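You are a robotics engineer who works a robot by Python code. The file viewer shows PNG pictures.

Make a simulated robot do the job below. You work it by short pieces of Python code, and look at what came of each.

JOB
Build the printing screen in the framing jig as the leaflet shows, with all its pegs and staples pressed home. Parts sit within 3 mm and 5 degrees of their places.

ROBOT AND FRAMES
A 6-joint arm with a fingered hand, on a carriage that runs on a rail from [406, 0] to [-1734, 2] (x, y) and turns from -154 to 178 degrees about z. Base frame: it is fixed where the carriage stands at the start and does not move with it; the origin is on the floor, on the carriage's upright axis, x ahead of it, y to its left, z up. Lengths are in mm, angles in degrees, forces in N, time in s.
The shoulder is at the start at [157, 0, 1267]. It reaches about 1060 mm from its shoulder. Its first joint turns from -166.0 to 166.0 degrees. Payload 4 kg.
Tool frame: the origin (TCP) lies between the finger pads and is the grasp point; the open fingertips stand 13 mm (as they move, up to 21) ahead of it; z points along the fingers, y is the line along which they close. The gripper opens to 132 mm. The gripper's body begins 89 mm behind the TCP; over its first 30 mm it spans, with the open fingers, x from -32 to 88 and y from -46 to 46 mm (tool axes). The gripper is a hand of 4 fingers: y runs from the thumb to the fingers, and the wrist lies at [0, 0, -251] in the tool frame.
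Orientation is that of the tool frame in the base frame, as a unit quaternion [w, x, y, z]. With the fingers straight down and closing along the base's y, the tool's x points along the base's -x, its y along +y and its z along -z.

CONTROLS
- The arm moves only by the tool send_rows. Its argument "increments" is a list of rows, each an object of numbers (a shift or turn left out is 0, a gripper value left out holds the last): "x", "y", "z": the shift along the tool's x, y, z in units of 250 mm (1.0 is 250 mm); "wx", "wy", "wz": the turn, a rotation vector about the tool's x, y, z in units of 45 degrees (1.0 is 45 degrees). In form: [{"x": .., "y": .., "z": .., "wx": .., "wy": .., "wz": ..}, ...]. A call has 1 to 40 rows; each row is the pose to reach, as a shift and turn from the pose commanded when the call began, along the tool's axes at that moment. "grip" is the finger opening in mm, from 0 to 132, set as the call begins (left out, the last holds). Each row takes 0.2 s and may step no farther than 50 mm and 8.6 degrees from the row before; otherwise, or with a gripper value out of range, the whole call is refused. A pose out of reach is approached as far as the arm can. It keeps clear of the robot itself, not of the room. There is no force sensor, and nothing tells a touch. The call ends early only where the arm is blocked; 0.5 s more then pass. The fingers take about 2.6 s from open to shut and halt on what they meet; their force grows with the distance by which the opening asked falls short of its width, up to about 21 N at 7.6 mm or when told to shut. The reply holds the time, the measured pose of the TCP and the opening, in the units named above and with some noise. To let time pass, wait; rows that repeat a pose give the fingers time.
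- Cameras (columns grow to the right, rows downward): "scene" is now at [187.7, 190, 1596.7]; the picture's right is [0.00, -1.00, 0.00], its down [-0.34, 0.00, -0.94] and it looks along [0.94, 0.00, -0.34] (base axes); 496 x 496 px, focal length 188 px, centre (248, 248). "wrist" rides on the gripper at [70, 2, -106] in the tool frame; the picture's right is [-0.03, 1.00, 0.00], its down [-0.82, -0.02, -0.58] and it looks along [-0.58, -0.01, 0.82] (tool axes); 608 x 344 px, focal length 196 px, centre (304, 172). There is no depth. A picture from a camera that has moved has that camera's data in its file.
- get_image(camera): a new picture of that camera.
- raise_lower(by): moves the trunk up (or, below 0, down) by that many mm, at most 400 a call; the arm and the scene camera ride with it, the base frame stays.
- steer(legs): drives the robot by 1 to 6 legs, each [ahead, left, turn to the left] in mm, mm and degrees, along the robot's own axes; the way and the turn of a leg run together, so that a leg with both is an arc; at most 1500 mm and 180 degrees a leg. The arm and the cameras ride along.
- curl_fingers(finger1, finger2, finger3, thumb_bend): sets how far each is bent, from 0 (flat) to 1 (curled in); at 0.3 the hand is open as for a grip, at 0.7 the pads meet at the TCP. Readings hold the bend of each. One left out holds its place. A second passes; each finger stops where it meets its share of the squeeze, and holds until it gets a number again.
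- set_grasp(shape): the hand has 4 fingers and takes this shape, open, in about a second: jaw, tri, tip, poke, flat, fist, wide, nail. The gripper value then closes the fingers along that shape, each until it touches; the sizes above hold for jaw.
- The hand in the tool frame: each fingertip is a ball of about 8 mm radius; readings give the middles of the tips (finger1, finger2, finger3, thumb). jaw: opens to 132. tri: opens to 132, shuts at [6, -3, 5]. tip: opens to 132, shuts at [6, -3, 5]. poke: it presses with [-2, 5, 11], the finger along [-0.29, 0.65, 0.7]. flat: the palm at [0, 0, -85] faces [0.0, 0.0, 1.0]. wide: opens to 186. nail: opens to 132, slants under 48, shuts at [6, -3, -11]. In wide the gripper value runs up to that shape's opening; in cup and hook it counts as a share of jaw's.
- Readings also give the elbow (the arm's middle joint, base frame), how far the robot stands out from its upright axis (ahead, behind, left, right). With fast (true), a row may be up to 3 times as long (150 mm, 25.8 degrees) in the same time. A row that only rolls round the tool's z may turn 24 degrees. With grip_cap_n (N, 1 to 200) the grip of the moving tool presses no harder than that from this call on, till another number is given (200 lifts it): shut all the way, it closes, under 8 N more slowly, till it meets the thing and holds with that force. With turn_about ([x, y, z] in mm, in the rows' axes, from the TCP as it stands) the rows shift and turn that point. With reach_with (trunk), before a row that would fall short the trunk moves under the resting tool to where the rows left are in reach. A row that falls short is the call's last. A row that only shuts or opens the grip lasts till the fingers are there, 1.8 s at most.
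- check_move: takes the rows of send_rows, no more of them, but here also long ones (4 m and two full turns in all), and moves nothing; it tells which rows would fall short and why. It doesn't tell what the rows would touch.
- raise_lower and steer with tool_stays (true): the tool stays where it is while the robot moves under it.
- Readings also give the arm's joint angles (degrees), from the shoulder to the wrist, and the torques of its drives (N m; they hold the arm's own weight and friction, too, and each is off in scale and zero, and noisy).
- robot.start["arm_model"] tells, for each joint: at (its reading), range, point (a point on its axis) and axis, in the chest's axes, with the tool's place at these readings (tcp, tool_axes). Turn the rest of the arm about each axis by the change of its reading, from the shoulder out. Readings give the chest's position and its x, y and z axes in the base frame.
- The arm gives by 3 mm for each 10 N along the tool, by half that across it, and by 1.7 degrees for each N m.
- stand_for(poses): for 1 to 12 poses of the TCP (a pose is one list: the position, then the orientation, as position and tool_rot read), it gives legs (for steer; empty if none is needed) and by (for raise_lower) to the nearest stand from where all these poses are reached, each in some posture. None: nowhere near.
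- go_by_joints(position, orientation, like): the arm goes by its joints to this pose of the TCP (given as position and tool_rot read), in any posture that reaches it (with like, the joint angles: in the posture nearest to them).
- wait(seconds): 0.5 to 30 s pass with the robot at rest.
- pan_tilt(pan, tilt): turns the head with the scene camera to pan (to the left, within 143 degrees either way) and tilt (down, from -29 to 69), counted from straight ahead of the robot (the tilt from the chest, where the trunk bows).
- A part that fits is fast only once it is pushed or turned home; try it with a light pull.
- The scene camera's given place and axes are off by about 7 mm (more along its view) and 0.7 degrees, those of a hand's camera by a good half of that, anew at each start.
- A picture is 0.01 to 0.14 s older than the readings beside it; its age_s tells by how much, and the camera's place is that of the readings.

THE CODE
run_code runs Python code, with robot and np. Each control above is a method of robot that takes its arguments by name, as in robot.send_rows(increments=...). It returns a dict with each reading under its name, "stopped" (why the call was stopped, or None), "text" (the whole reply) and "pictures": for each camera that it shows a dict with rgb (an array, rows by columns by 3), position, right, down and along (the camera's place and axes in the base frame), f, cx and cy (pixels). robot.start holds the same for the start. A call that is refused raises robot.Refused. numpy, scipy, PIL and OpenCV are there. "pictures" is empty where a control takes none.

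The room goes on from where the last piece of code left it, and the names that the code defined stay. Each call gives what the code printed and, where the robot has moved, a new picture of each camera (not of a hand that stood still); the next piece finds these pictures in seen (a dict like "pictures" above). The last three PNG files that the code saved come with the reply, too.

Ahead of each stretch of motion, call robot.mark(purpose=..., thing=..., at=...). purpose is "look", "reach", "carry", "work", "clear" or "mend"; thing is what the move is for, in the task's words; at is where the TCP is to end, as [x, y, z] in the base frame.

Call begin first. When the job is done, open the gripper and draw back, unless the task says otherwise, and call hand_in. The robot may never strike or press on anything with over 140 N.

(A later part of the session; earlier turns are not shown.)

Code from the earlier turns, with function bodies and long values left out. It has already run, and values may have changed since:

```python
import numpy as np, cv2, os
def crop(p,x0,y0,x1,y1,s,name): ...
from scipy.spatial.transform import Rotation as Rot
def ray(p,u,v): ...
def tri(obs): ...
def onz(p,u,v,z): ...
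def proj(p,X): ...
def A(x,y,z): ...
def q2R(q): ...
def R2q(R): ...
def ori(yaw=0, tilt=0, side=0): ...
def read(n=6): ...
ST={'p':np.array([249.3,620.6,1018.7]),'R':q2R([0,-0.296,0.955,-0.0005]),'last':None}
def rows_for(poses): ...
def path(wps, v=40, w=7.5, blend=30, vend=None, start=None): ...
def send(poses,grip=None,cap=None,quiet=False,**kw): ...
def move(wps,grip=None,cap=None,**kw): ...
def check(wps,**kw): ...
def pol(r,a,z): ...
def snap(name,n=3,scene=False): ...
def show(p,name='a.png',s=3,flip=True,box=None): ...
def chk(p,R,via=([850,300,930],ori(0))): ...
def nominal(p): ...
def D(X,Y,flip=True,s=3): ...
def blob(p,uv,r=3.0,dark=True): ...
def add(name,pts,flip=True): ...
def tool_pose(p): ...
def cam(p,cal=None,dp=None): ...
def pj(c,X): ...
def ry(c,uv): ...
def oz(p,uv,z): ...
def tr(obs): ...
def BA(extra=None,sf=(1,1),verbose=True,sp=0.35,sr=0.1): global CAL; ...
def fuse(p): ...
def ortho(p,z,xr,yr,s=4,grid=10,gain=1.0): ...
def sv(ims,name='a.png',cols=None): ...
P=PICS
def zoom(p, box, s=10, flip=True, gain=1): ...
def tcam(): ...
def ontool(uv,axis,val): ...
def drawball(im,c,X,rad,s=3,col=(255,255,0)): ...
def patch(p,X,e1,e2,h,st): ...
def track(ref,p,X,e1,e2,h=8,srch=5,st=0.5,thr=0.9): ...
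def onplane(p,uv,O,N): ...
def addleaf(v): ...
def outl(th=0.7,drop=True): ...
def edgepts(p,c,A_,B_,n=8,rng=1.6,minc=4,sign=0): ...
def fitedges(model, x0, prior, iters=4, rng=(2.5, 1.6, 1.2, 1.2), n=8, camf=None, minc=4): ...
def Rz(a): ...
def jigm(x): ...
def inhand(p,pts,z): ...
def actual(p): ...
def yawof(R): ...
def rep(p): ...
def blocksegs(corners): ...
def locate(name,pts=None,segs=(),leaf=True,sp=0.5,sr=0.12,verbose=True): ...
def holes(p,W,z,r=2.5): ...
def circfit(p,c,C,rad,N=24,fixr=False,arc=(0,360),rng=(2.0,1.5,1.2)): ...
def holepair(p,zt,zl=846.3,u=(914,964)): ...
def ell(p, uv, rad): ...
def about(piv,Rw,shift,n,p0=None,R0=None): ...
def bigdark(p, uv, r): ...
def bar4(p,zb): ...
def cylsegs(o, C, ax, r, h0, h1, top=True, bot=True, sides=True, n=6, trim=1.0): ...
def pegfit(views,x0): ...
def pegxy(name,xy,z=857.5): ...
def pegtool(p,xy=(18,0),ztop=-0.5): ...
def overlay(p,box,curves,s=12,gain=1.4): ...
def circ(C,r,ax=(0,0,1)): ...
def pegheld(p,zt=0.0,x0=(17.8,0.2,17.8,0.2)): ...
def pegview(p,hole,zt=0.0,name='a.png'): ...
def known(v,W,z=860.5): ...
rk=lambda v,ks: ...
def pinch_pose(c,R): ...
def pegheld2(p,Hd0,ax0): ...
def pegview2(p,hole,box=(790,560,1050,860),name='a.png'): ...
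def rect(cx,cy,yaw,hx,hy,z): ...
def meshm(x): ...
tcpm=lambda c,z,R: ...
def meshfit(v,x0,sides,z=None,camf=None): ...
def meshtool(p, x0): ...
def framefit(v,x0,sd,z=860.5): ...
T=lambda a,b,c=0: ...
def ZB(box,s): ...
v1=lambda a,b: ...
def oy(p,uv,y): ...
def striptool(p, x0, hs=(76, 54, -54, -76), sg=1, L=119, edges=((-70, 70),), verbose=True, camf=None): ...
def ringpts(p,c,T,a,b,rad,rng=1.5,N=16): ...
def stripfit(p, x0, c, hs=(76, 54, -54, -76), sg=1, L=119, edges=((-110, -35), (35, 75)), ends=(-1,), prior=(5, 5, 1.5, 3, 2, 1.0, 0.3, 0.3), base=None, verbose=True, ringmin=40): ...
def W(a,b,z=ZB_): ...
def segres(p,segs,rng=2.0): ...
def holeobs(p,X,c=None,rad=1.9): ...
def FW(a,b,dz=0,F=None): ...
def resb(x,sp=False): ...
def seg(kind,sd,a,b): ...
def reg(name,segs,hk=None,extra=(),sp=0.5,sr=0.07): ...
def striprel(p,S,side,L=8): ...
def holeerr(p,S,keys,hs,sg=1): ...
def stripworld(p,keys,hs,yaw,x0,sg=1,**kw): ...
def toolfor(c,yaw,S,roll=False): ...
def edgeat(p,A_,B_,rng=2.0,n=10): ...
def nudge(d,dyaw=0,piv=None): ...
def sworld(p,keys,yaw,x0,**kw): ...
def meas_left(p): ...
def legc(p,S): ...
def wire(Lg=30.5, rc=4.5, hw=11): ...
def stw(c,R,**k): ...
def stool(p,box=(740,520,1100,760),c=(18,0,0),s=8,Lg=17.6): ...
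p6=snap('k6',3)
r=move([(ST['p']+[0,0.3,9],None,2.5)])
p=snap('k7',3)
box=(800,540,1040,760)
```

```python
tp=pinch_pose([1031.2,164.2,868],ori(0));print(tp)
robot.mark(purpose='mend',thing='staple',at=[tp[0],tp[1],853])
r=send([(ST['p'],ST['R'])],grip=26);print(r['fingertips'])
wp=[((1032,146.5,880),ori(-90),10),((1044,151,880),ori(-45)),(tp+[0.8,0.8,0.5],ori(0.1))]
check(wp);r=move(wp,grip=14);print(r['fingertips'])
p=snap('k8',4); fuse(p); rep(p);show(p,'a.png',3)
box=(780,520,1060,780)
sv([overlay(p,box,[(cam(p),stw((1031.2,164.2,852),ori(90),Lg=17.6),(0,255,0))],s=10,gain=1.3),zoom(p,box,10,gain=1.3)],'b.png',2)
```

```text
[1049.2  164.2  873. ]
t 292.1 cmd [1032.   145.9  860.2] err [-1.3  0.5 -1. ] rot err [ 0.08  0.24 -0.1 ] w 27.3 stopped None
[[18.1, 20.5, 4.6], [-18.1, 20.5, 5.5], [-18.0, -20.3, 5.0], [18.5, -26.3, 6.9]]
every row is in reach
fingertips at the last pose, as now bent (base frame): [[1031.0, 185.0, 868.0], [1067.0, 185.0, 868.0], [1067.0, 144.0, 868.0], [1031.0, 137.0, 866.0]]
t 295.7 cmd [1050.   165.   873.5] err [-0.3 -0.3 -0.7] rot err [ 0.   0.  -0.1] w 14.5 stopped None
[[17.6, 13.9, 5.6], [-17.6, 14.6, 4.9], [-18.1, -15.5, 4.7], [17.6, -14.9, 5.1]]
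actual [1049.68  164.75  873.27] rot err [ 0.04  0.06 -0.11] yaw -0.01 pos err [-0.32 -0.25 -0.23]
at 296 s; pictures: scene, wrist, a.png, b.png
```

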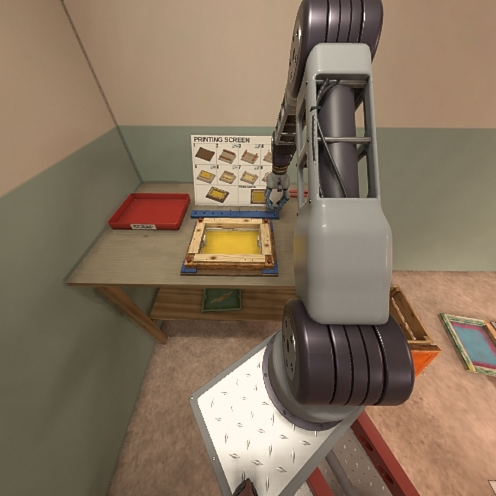

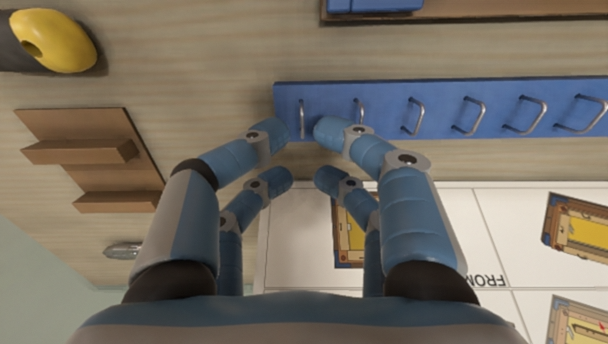

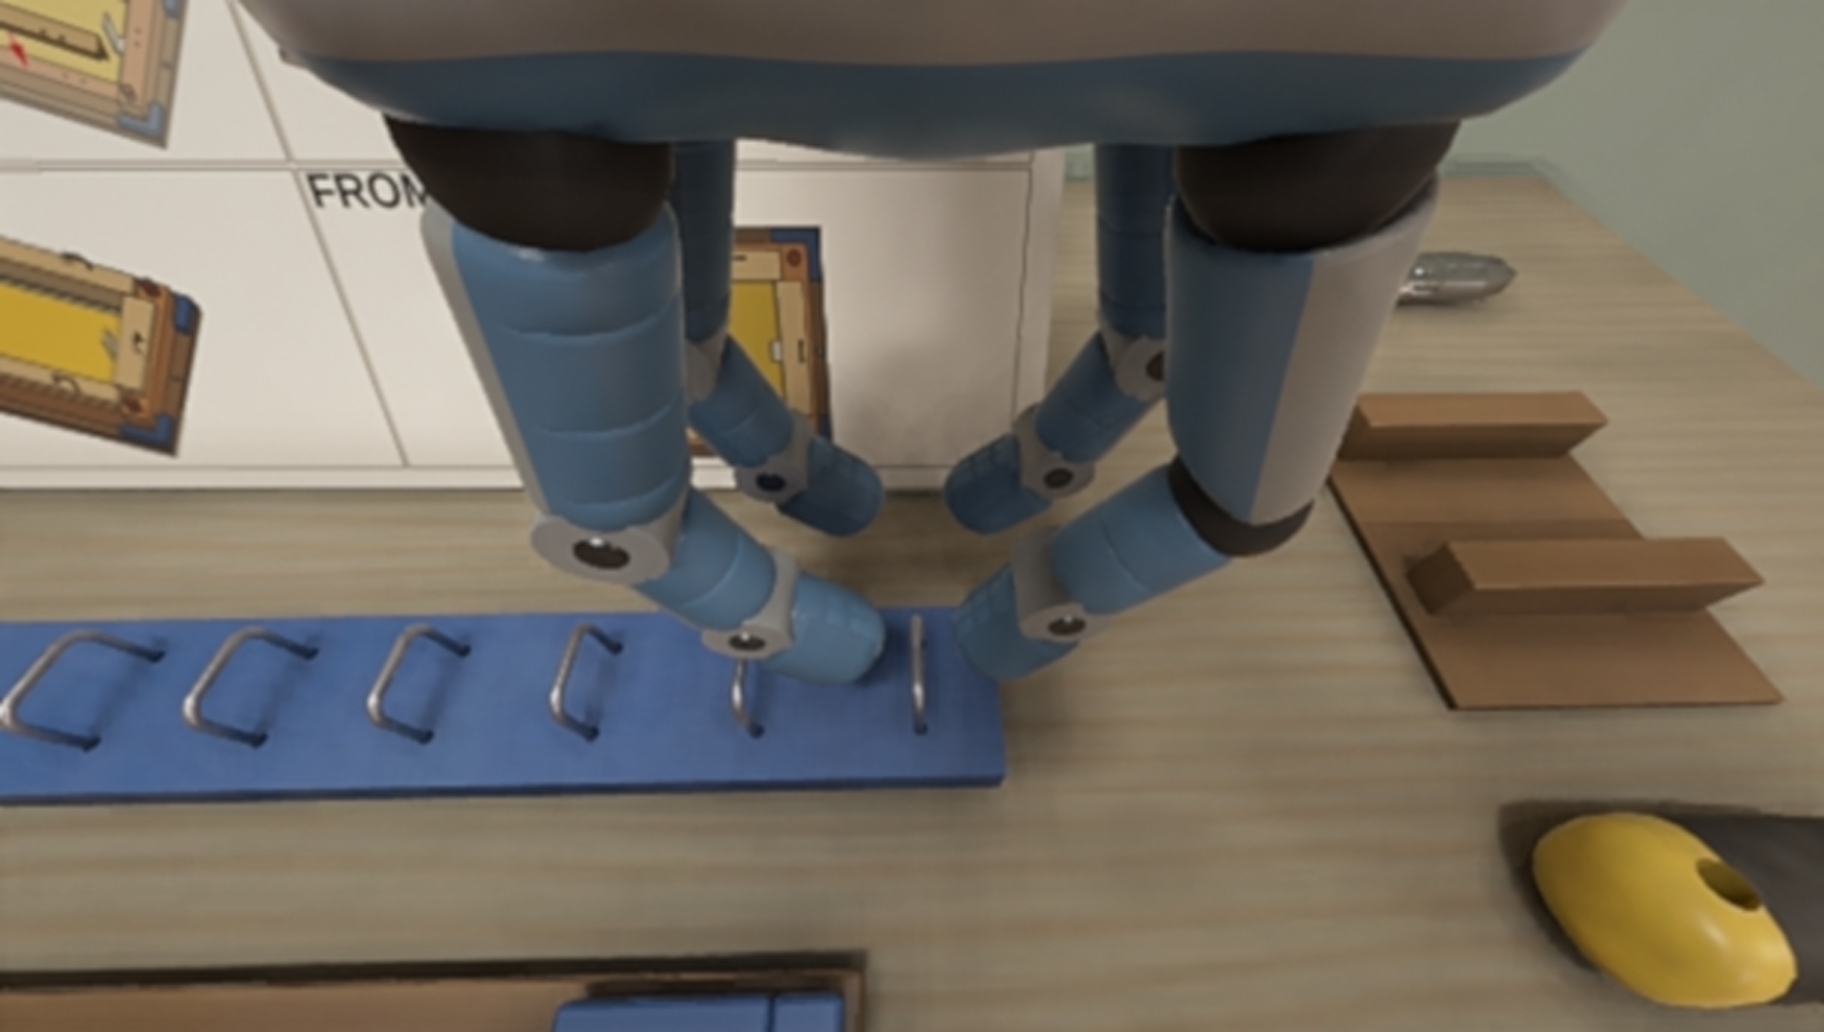

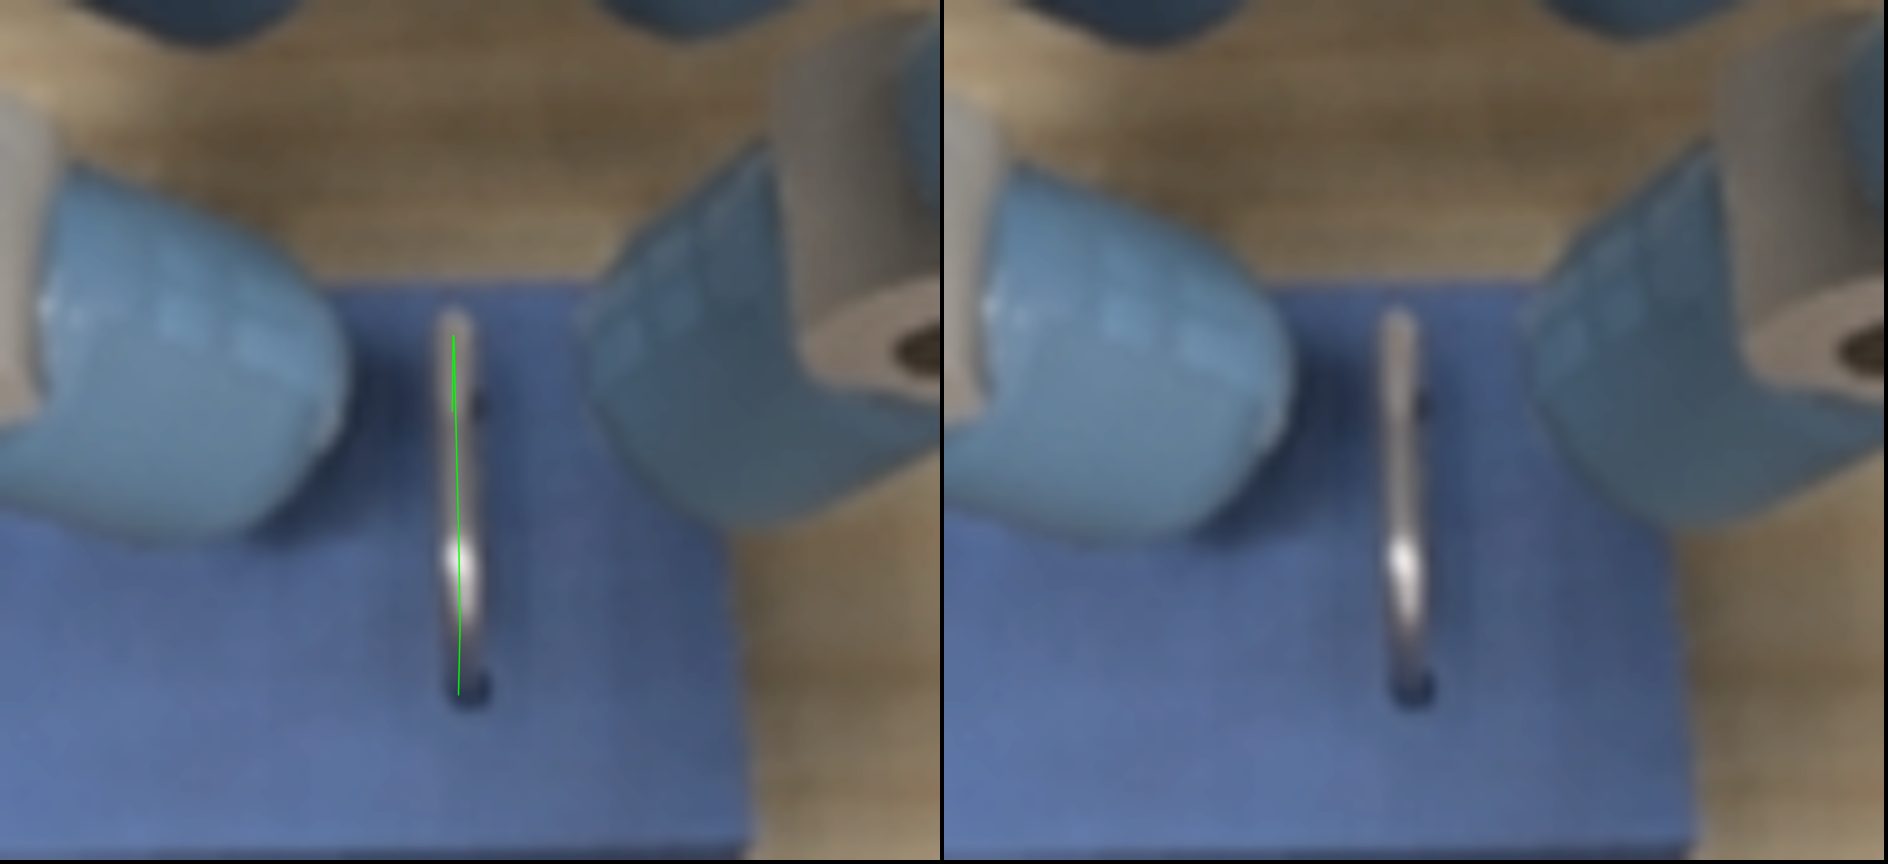

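```python
r=move([(ST['p']+[-0.3,-0.9,-20.2],None,6)])
p0=snap('k9a',2); fuse(p0); rep(p0)
r=send([(ST['p'],ST['R'])]*4,grip=0,cap=10);print(r['fingertips'])
p=snap('k9',4); fuse(p); rep(p)
box=(780,500,1060,760)
sv([zoom(p0,box,10,gain=1.5),zoom(p,box,10,gain=1.5)],'b.png',2)
```

```text
t 297.0 cmd [1049.7  164.1  853.3] err [-1.8 -0.4 -1.2] rot err [-0.    0.11 -0.21] w 14.5 stopped None
actual [1048.71  164.04  852.61] rot err [ 0.02  0.13 -0.24] yaw -0.14 pos err [-0.99 -0.06 -0.69]
t 298.4 cmd [1049.7  164.1  853.3] err [-1.7 -0.4 -1.1] rot err [ 0.    0.   -0.21] w 0.2 stopped None
[[18.4, 1.6, 3.6], [-18.0, 5.4, 4.8], [-18.3, -6.5, 5.1], [17.8, -5.5, 4.4]]
actual [1048.78  164.04  852.72] rot err [ 0.02  0.06 -0.24] yaw -0.14 pos err [-0.92 -0.06 -0.58]
at 299 s; pictures: scene, wrist, b.png
```

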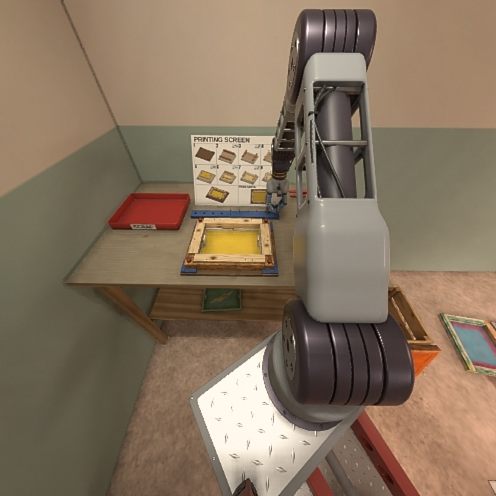

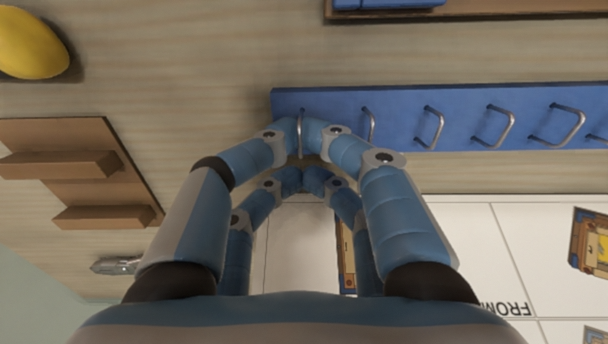

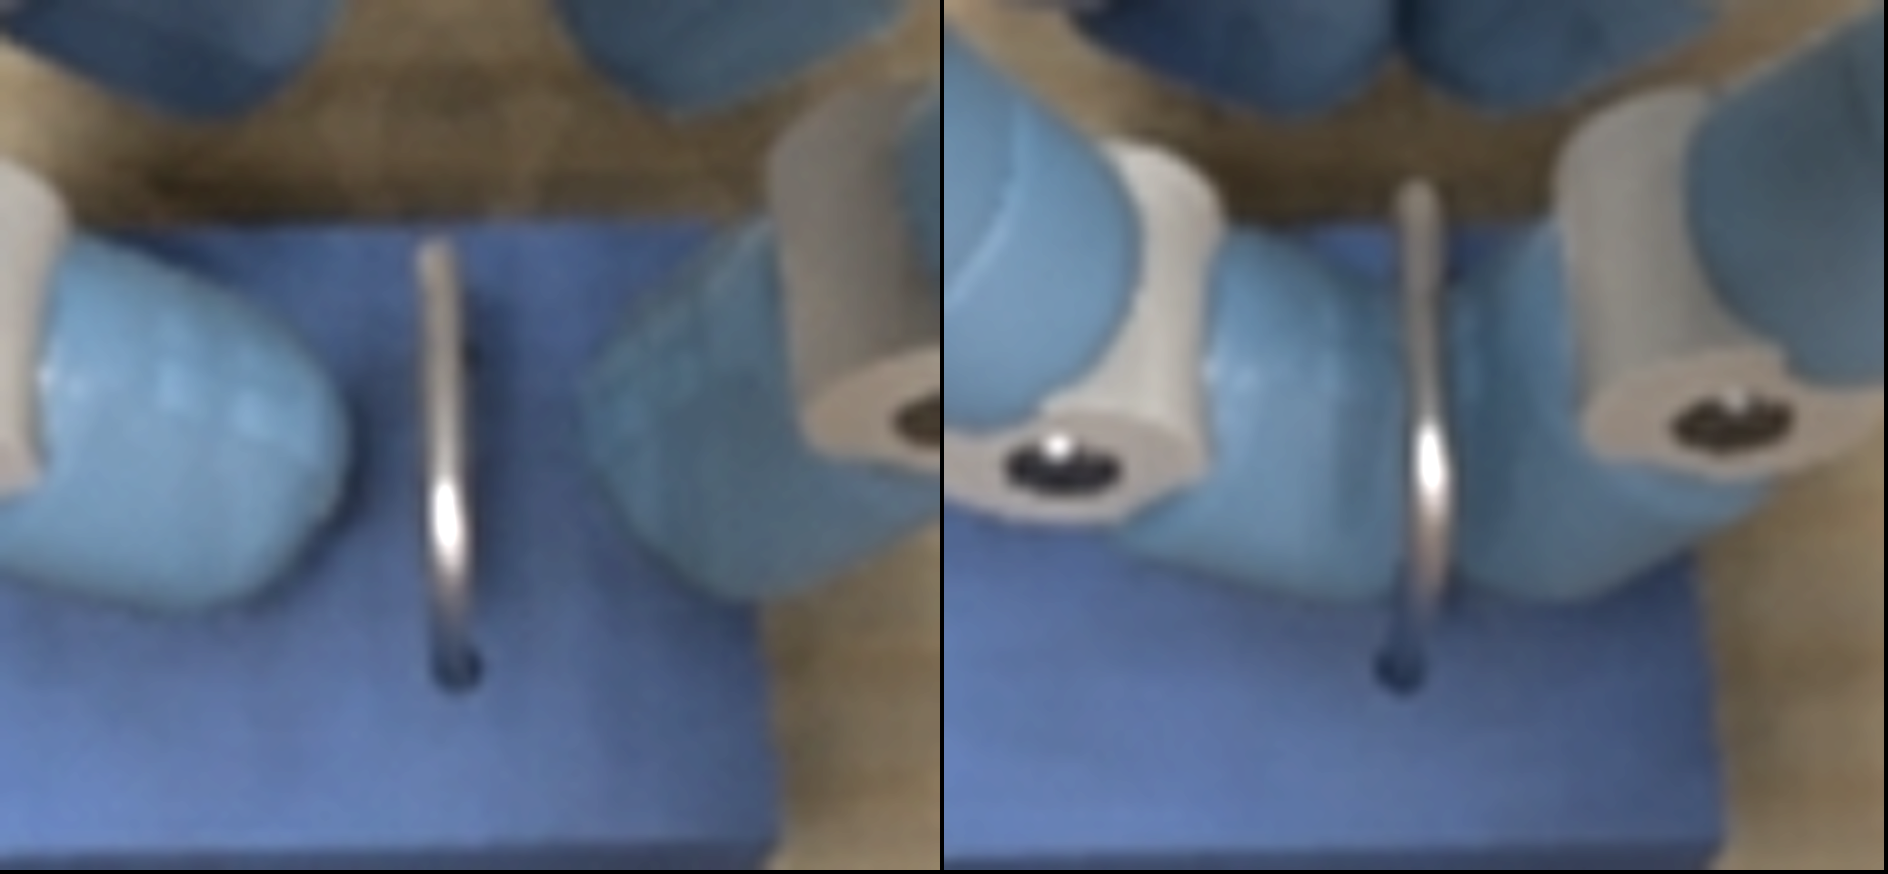

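```python
robot.mark(purpose='carry',thing='staple',at=[854.7,209.6,885])
r=move([(ST['p']+[0,0.5,12],None,3),(ST['p']+[0,0.5,22],None,5)]);print(r['fingertips'])
p=snap('k10',4); fuse(p); rep(p)
box=(780,500,1060,760)
sv([zoom(P['k9'],box,10,gain=1.5),zoom(p,box,10,gain=1.5)],'b.png',2)
```

```text
t 300.4 cmd [1049.7  164.6  875.3] err [-1.6 -1.6 -1.1] rot err [ 0.    0.   -0.21] w 0.2 stopped None
[[18.4, 1.6, 3.6], [-18.0, 5.4, 4.8], [-18.3, -6.5, 5.1], [17.8, -5.5, 4.4]]
actual [1048.88  162.89  874.79] rot err [ 0.03  0.09 -0.21] yaw -0.11 pos err [-0.82 -1.71 -0.51]
at 300 s; pictures: scene, wrist, b.png
```

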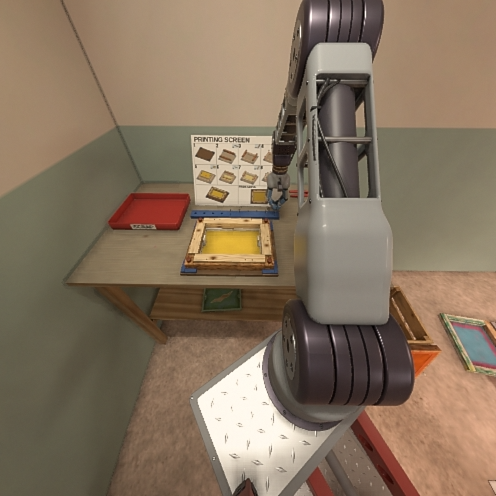

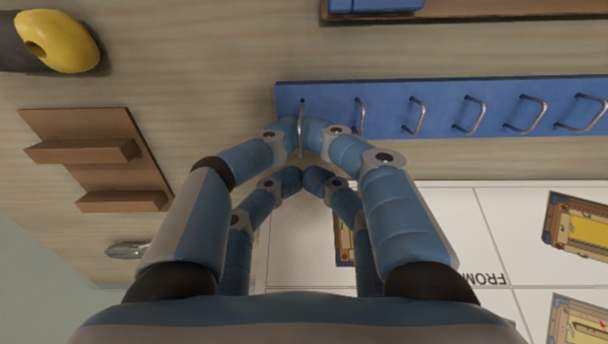

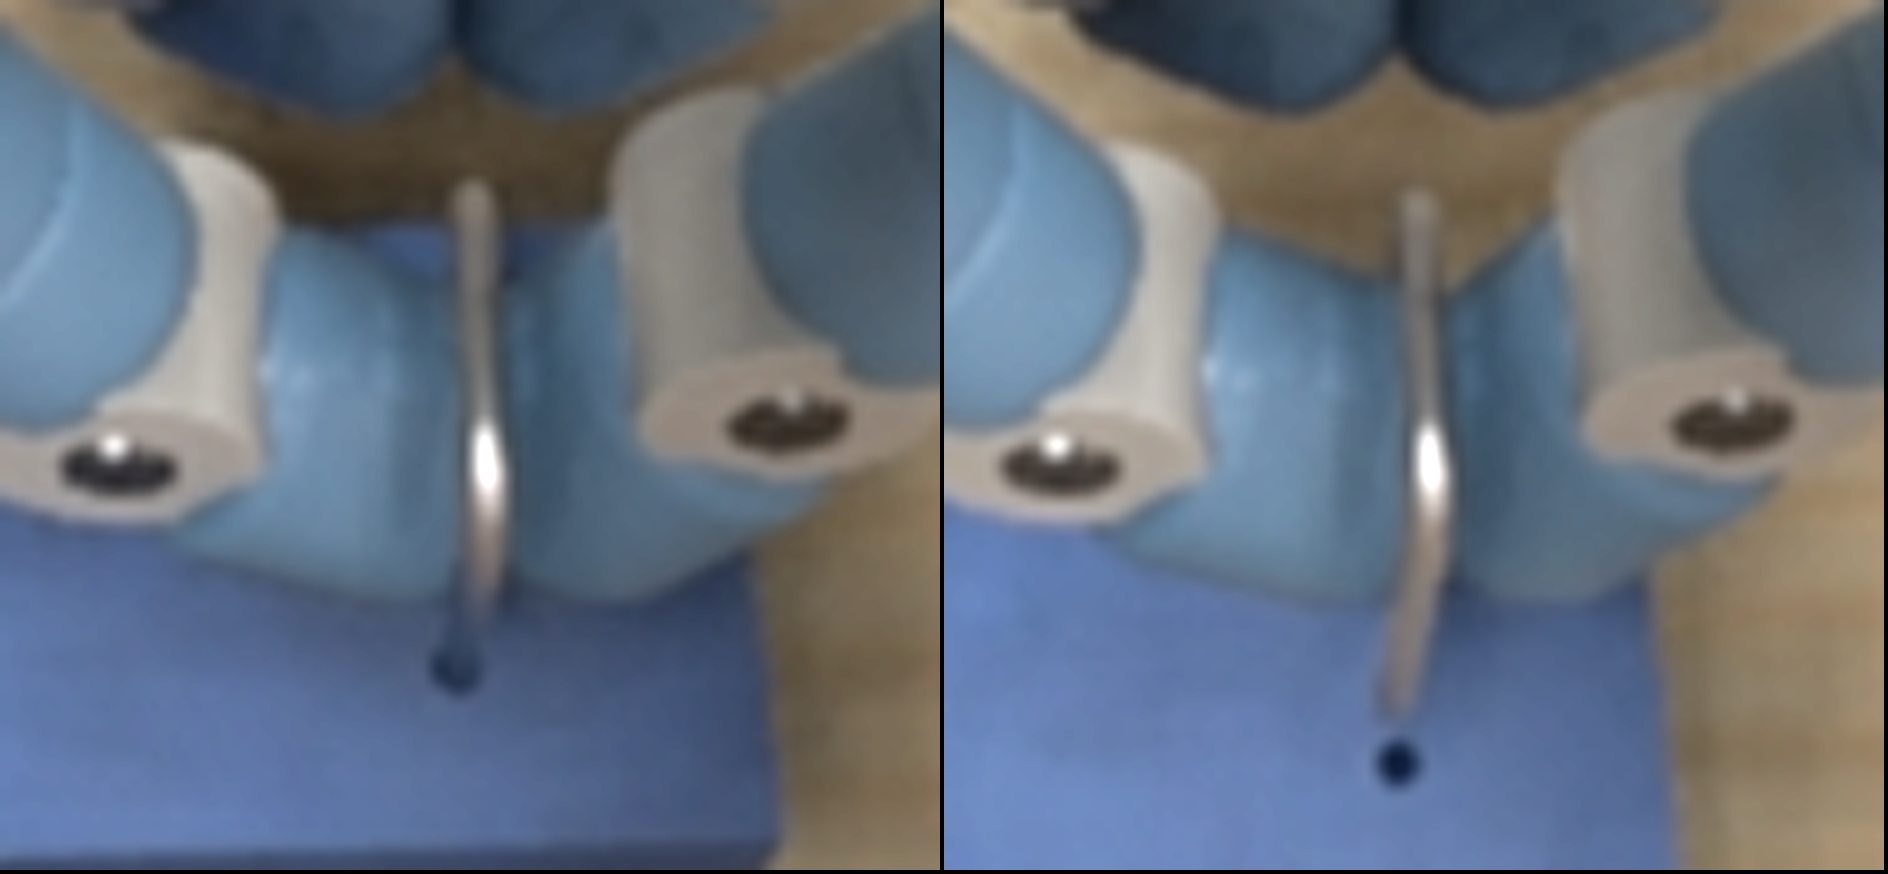

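```python
def stapleT(x,L=31.3):
    # tool frame; crown along tool x; x=(cx,cy,cz,yaw,pitch(in plane),lean)
    W_=wire(Lg=L)[:,[1,0,2]];return Rot.from_euler('zyx',x[3:6],degrees=True).apply(W_)+x[:3]
zz=ZB((780,500,1060,760),10)
for n,uv,zs in(('hole k9',(455,670),[18.3]),('tip',(453,718),[24,26,28]),('far end',(476,205),[-2,-4,-6]),('crown mid',(482,380),[-2,-4,-6]),('near corner',(488,540),[0,-2]),('k9a far end',(436,255),[0.7,3])):
    print(n,[ontool(zz(*uv),2,z).round(1).tolist() for z in zs])
box=(850,530,990,750)
X0=np.array([18.3,-2.0,-4.5,0,0,-3.5])
sv([overlay(P['k9a'],box,[(tcam(),stapleT(np.array([17.5,0.3,0.6,0,0,0]),17.7),(0,255,0))],s=12,gain=1.5),overlay(P['k9'],box,[(tcam(),stapleT(X0,22.8),(0,255,0))],s=12,gain=1.5),overlay(p,box,[(tcam(),stapleT(X0),(0,255,0))],s=12,gain=1.5)],'a.png',3)
```

```text
hole k9 [[29.1, -0.2, 18.3]]
tip [[30.5, -0.1, 24.0], [29.9, -0.1, 26.0], [29.3, -0.1, 28.0]]
far end [[6.4, -1.9, -2.0], [7.6, -1.8, -4.0], [8.8, -1.7, -6.0]]
crown mid [[18.5, -1.9, -2.0], [19.4, -1.8, -4.0], [20.4, -1.8, -6.0]]
near corner [[27.6, -2.0, 0.0], [28.4, -2.0, -2.0]]
k9a far end [[8.4, 0.7, 0.7], [7.1, 0.7, 3.0]]
at 300 s; pictures: a.png
```

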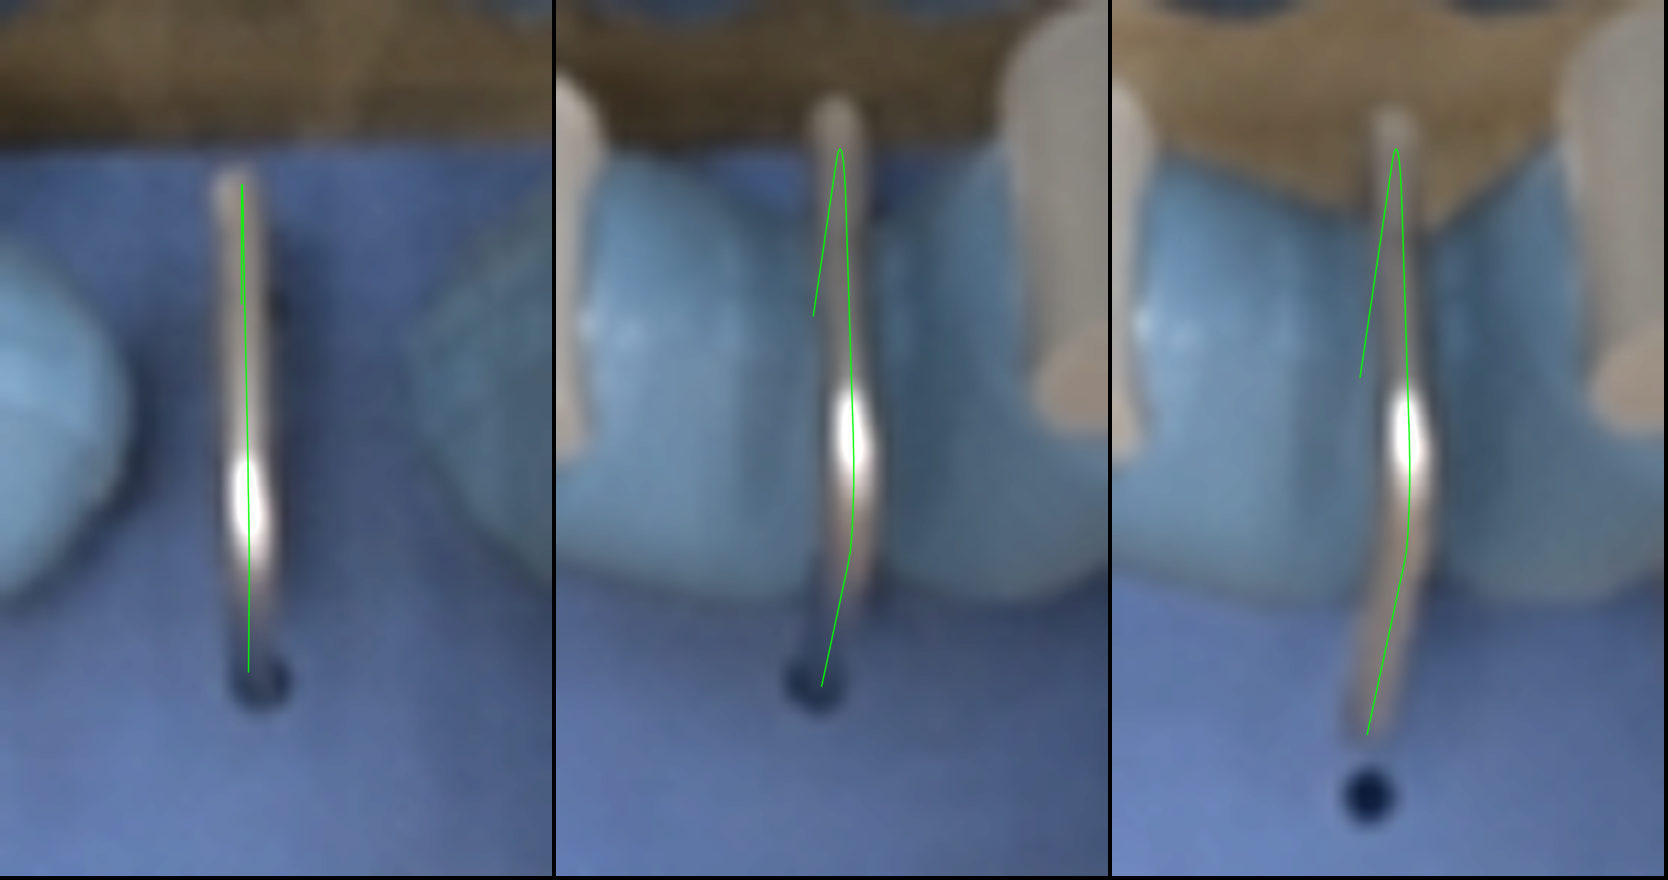

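```python
def tipsof(X,L=31.3):
    Wt=stapleT(X,L);return Wt[0],Wt[-1]   # near (camera side), far
def toolfor_st(mid,yaw,X,L=31.3):
    R=ori(yaw)*Rot.from_euler('zyx',X[3:6],degrees=True).inv();a,b=tipsof(X,L);return np.array(mid,float)-R.apply((a+b)/2),R
X1=np.array([18.3,-2.0,-4.8,0,0,-3.5]);print(tipsof(X1))
tp,Rp=toolfor_st([836.7,209.5,873.3],0.3,X1);print(tp)
r=move([((1045,166,914),ori(0),12),((tp[0]+4,tp[1],914),Rp,22),(tp+[0.6,0.3,0.7],None,5)]);print(r['fingertips'])
p=snap('k11',5); fuse(p); rep(p);show(p,'b.png',3)
def stview(p,X,box=(850,530,990,790),s=12,extra=(),gain=1.2):
    return [overlay(p,box,[(tcam(),stapleT(X),(0,255,0))]+list(extra),s=s,gain=gain),zoom(p,box,s,gain=gain)]
sv(stview(p,X1),'a.png',2)
```

```text
(array([29.3       , -0.08918071, 26.44161919]), array([ 7.3       , -0.08918071, 26.44161919]))
[854.99083106 211.2990314  899.68685589]
t 304.3 cmd [855.6 211.6 900.4] err [-0.8 -0.1 -1.7] rot err [-0.17  0.23 -0.19] w 0.2 stopped None
[[18.4, 1.6, 3.6], [-18.0, 5.4, 4.8], [-18.3, -6.5, 5.1], [17.8, -5.5, 4.4]]
actual [855.58 211.74 899.45] rot err [-0.05  0.16 -0.11] yaw 0.19 pos err [-0.01  0.14 -0.94]
at 304 s; pictures: scene, wrist, b.png, a.png
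```

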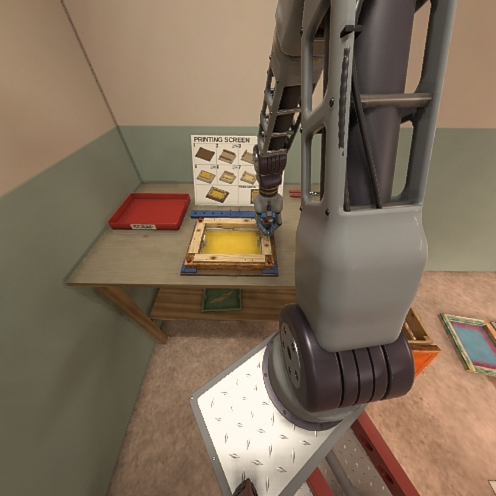

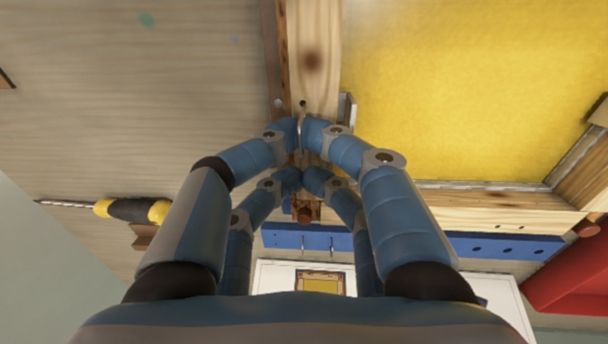

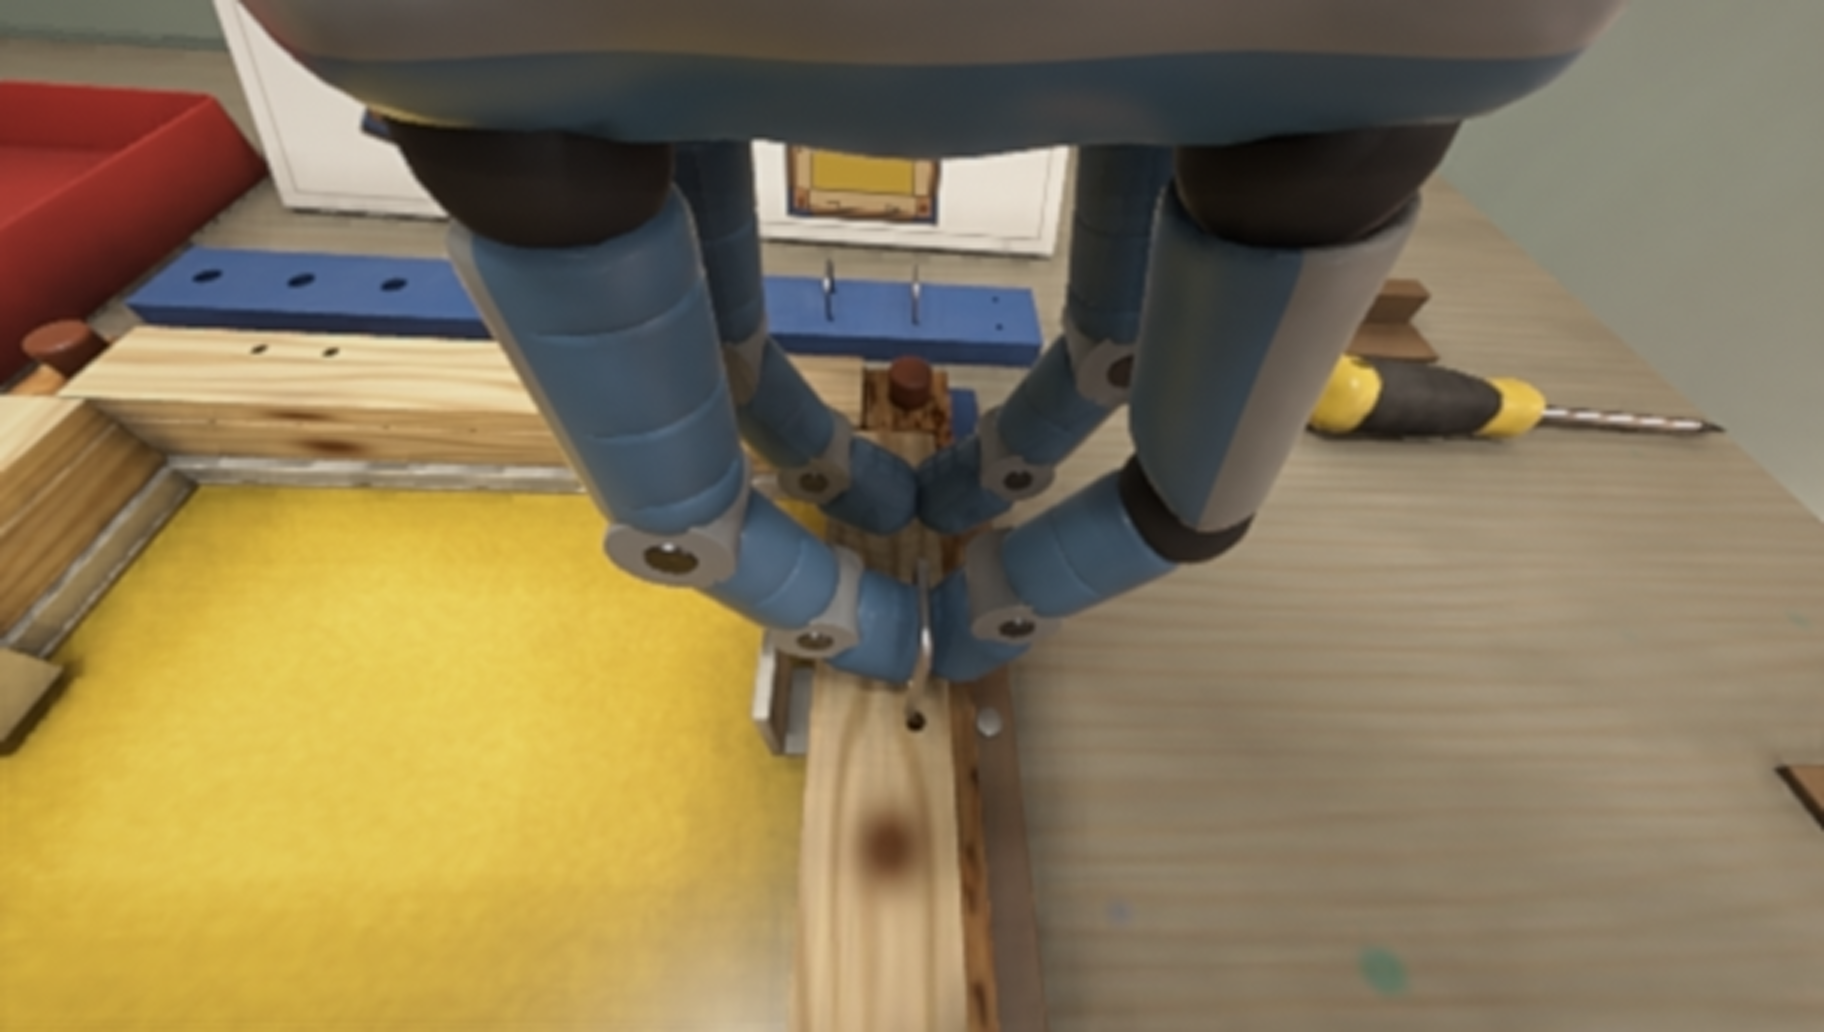

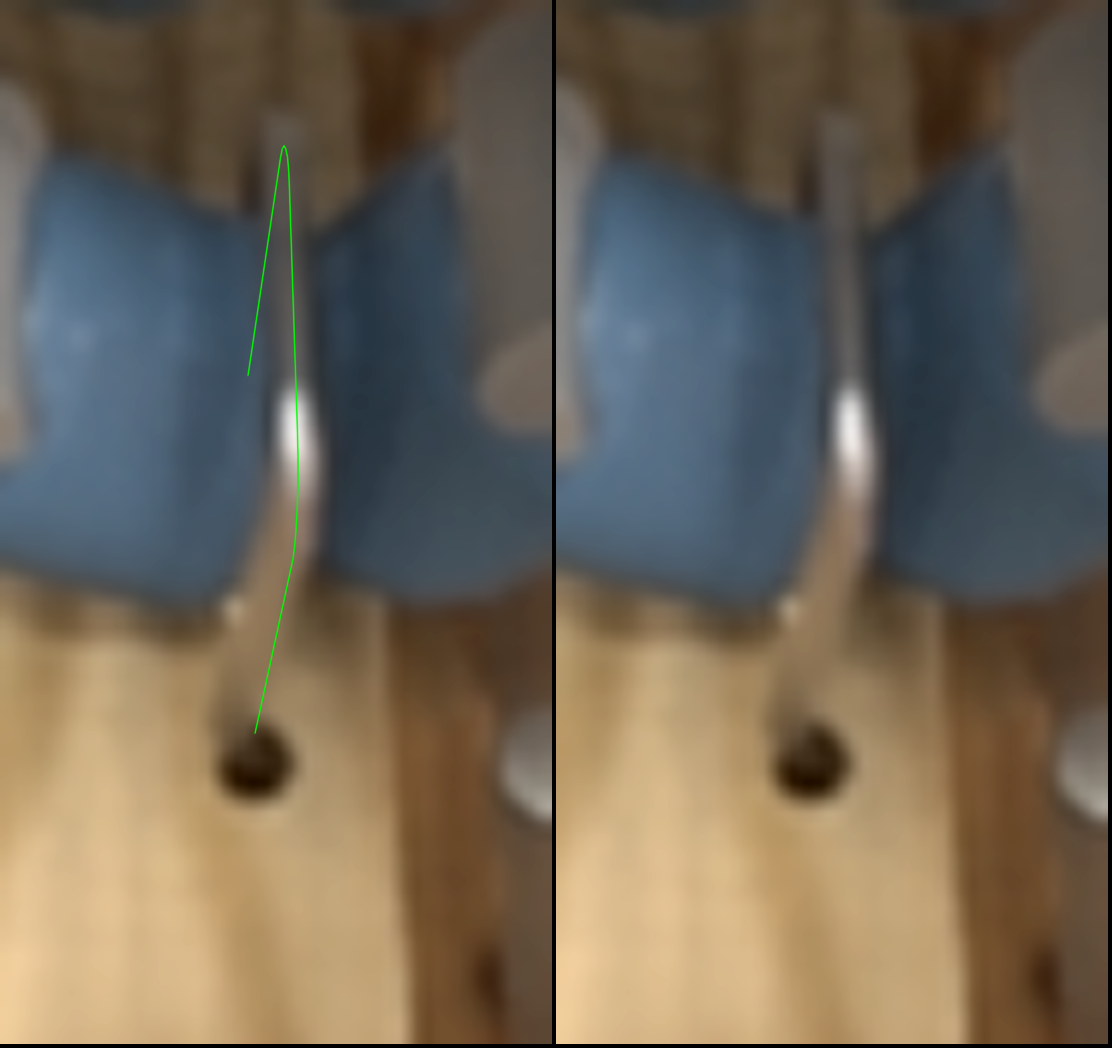

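```python
p2=snap('k11b',8);p2['tp'],p2['tR']=p['tp'],p['tR']
X1=np.array([18.3,-1.9,-5.0,0,0,-5.2])
t,R=actual(p)
zz=ZB((850,530,990,790),12)
h=oz(p,zz(255,766),870.3);print('hole',h,circfit(p2,cam(p),h,2.3))
for q in tipsof(X1): print((t+R.apply(q)).round(2))
sv(stview(p2,X1,box=(880,640,960,750),s=24,gain=1.3,extra=[(cam(p),circ(h,2.3),(0,255,255)),(cam(p),[h,h+[0,0,30]],(0,255,255))]),'a.png',2)
```

```text
hole [825.22507995 209.7515182  870.3       ] (array([825.38, 209.72,   2.04]), 24, 0.13)
[826.21 210.96 873.35]
[848.21 211.04 873.29]
at 304 s; pictures: a.png
```

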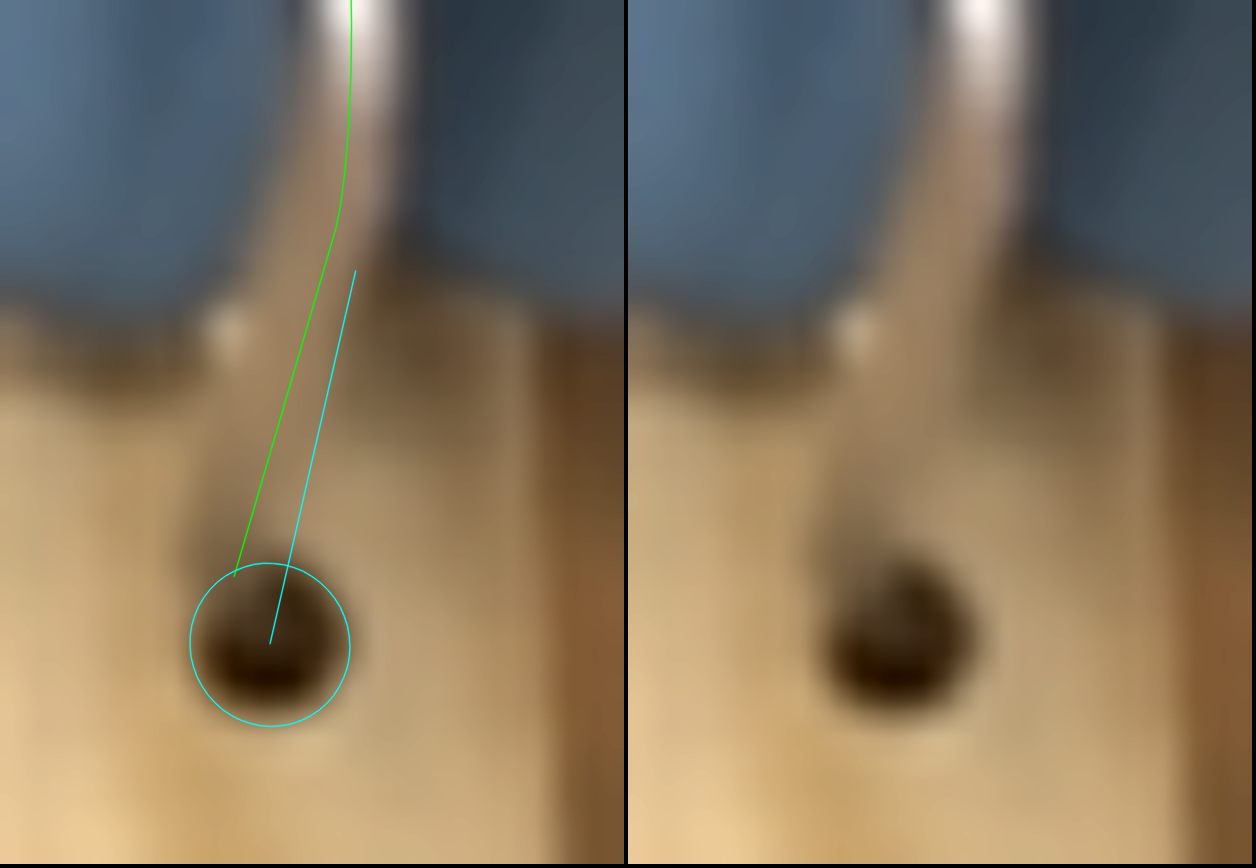

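```python
t1=ST['p']+[-0.7,-1.2,-1.0]
r=move([(t1,None,1.5),(t1+[0,0,-6],None,2)]);print(r['fingertips'])
p=snap('k12',6); fuse(p); rep(p)
t,R=actual(p)
for q in tipsof(X1): print((t+R.apply(q)).round(2))
sv(stview(p,X1,box=(850,530,990,790),s=12,gain=1.3,extra=[(cam(p),circ(h,2.3),(0,255,255))]),'a.png',2)
```

```text
t 305.7 cmd [854.9 210.4 893.4] err [-0.6 -0.3 -1.2] rot err [-0.17  0.23 -0.19] w 0.2 stopped None
[[18.4, 1.6, 3.6], [-18.0, 5.4, 4.8], [-18.3, -6.5, 5.1], [17.8, -5.5, 4.4]]
actual [854.33 210.41 892.55] rot err [-0.09  0.17 -0.07] yaw 0.23 pos err [-0.56  0.01 -0.84]
[824.96 209.59 866.46]
[846.96 209.68 866.39]
at 306 s; pictures: scene, wrist, a.png
```

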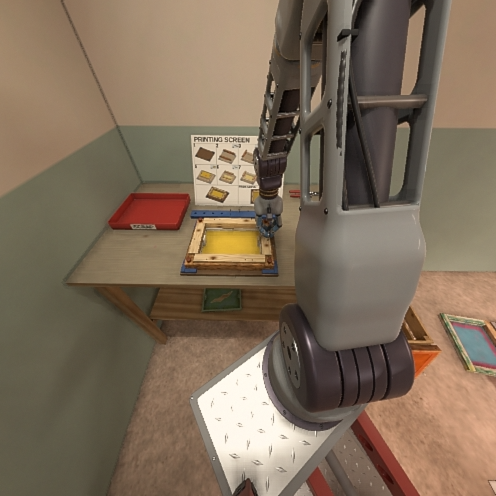

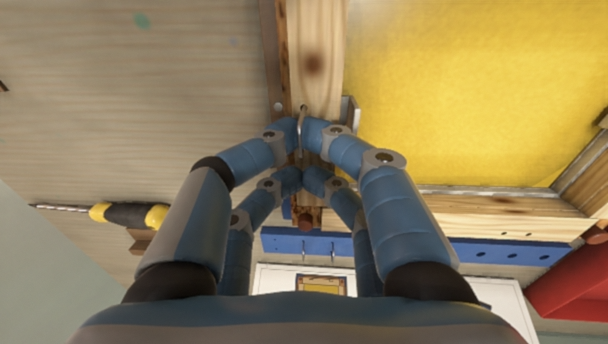

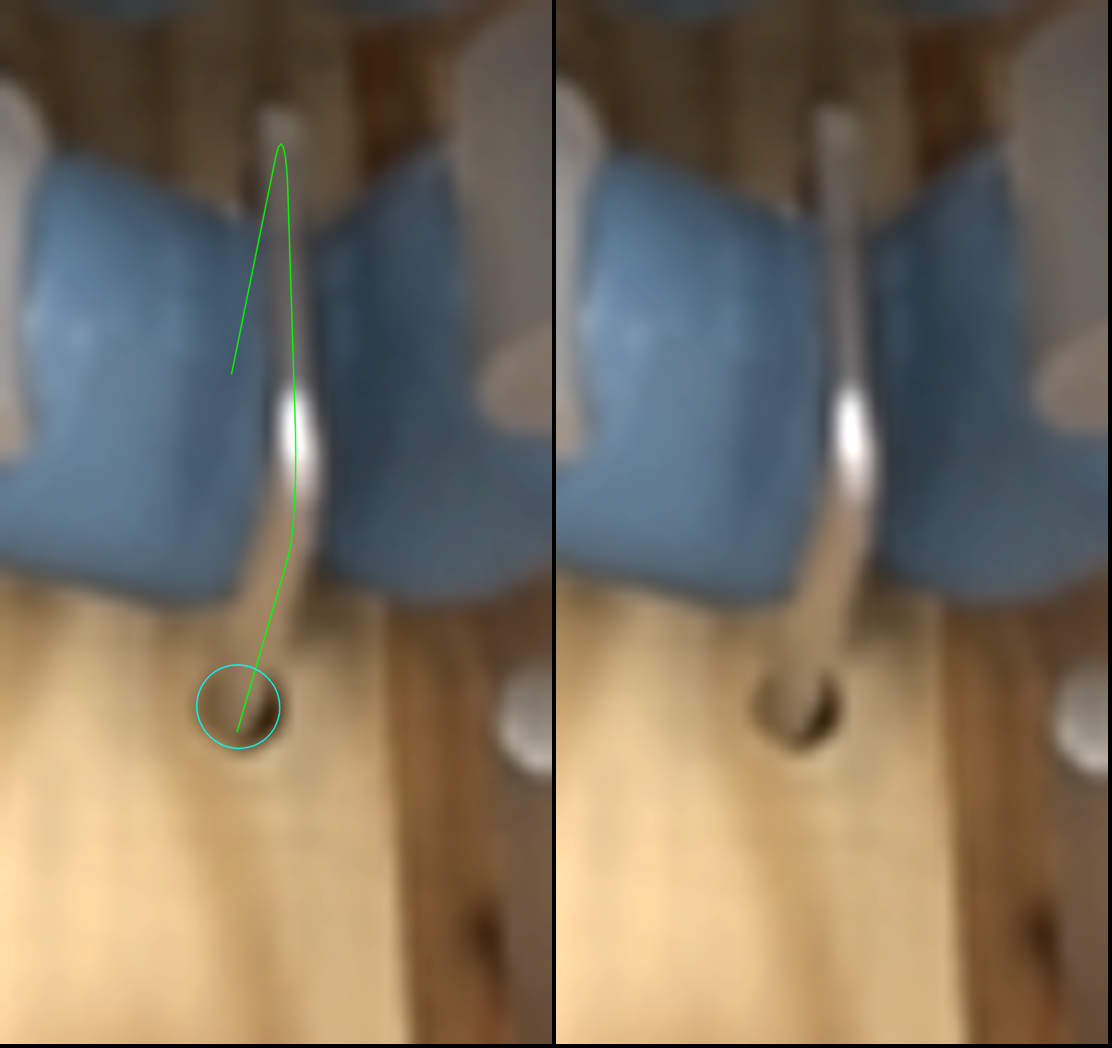

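```python
r=move([(ST['p']+[0.2,0.6,-7.0],None,2)]);print(r['fingertips'])
p=snap('k13',4); fuse(p); rep(p)
ims=stview(p,X1,gain=1.3,extra=[(cam(p),circ(h,2.3),(0,255,255))])
r=send([(ST['p'],ST['R'])],grip=14);print(r['fingertips'])
p=snap('k14',4); fuse(p); rep(p)
sv(ims+stview(p,X1,gain=1.3,extra=[(cam(p),circ(h,2.3),(0,255,255))]),'a.png',4)
```

```text
t 307.1 cmd [855.1 211.  886.4] err [-1.1 -0.7 -1.8] rot err [-0.17  0.23 -0.19] w 0.2 stopped None
[[18.4, 1.6, 3.6], [-18.0, 5.4, 4.8], [-18.3, -6.5, 5.1], [17.8, -5.5, 4.4]]
actual [854.04 210.23 885.36] rot err [-0.08  0.16 -0.11] yaw 0.19 pos err [-1.05 -0.77 -1.03]
t 308.1 cmd [855.1 211.  886.4] err [-1.2 -0.7 -1.6] rot err [-0.17  0.23 -0.19] w 14.6 stopped None
[[18.4, 13.3, 5.1], [-18.2, 14.9, 5.3], [-17.5, -15.0, 5.3], [18.0, -15.9, 5.2]]
actual [853.94 210.23 885.56] rot err [-0.08  0.16 -0.11] yaw 0.19 pos err [-1.15 -0.77 -0.83]
at 309 s; pictures: scene, wrist
```

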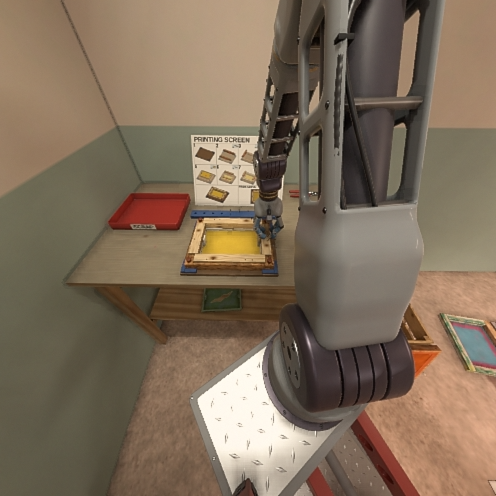

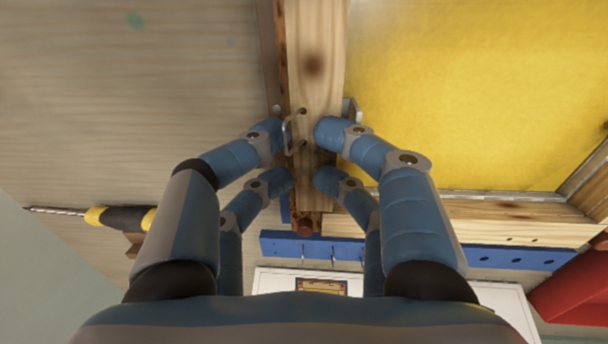

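```python
box=(830,530,1030,760)
sv([overlay(P['k13'],box,[(tcam(),stapleT(X1),(0,255,0)),(cam(P['k13']),circ(h,2.3),(0,255,255))],s=12,gain=1.3),zoom(P['k14'],box,12,gain=1.3)],'c.png',2)
```

```text
at 309 s; pictures: c.png
```

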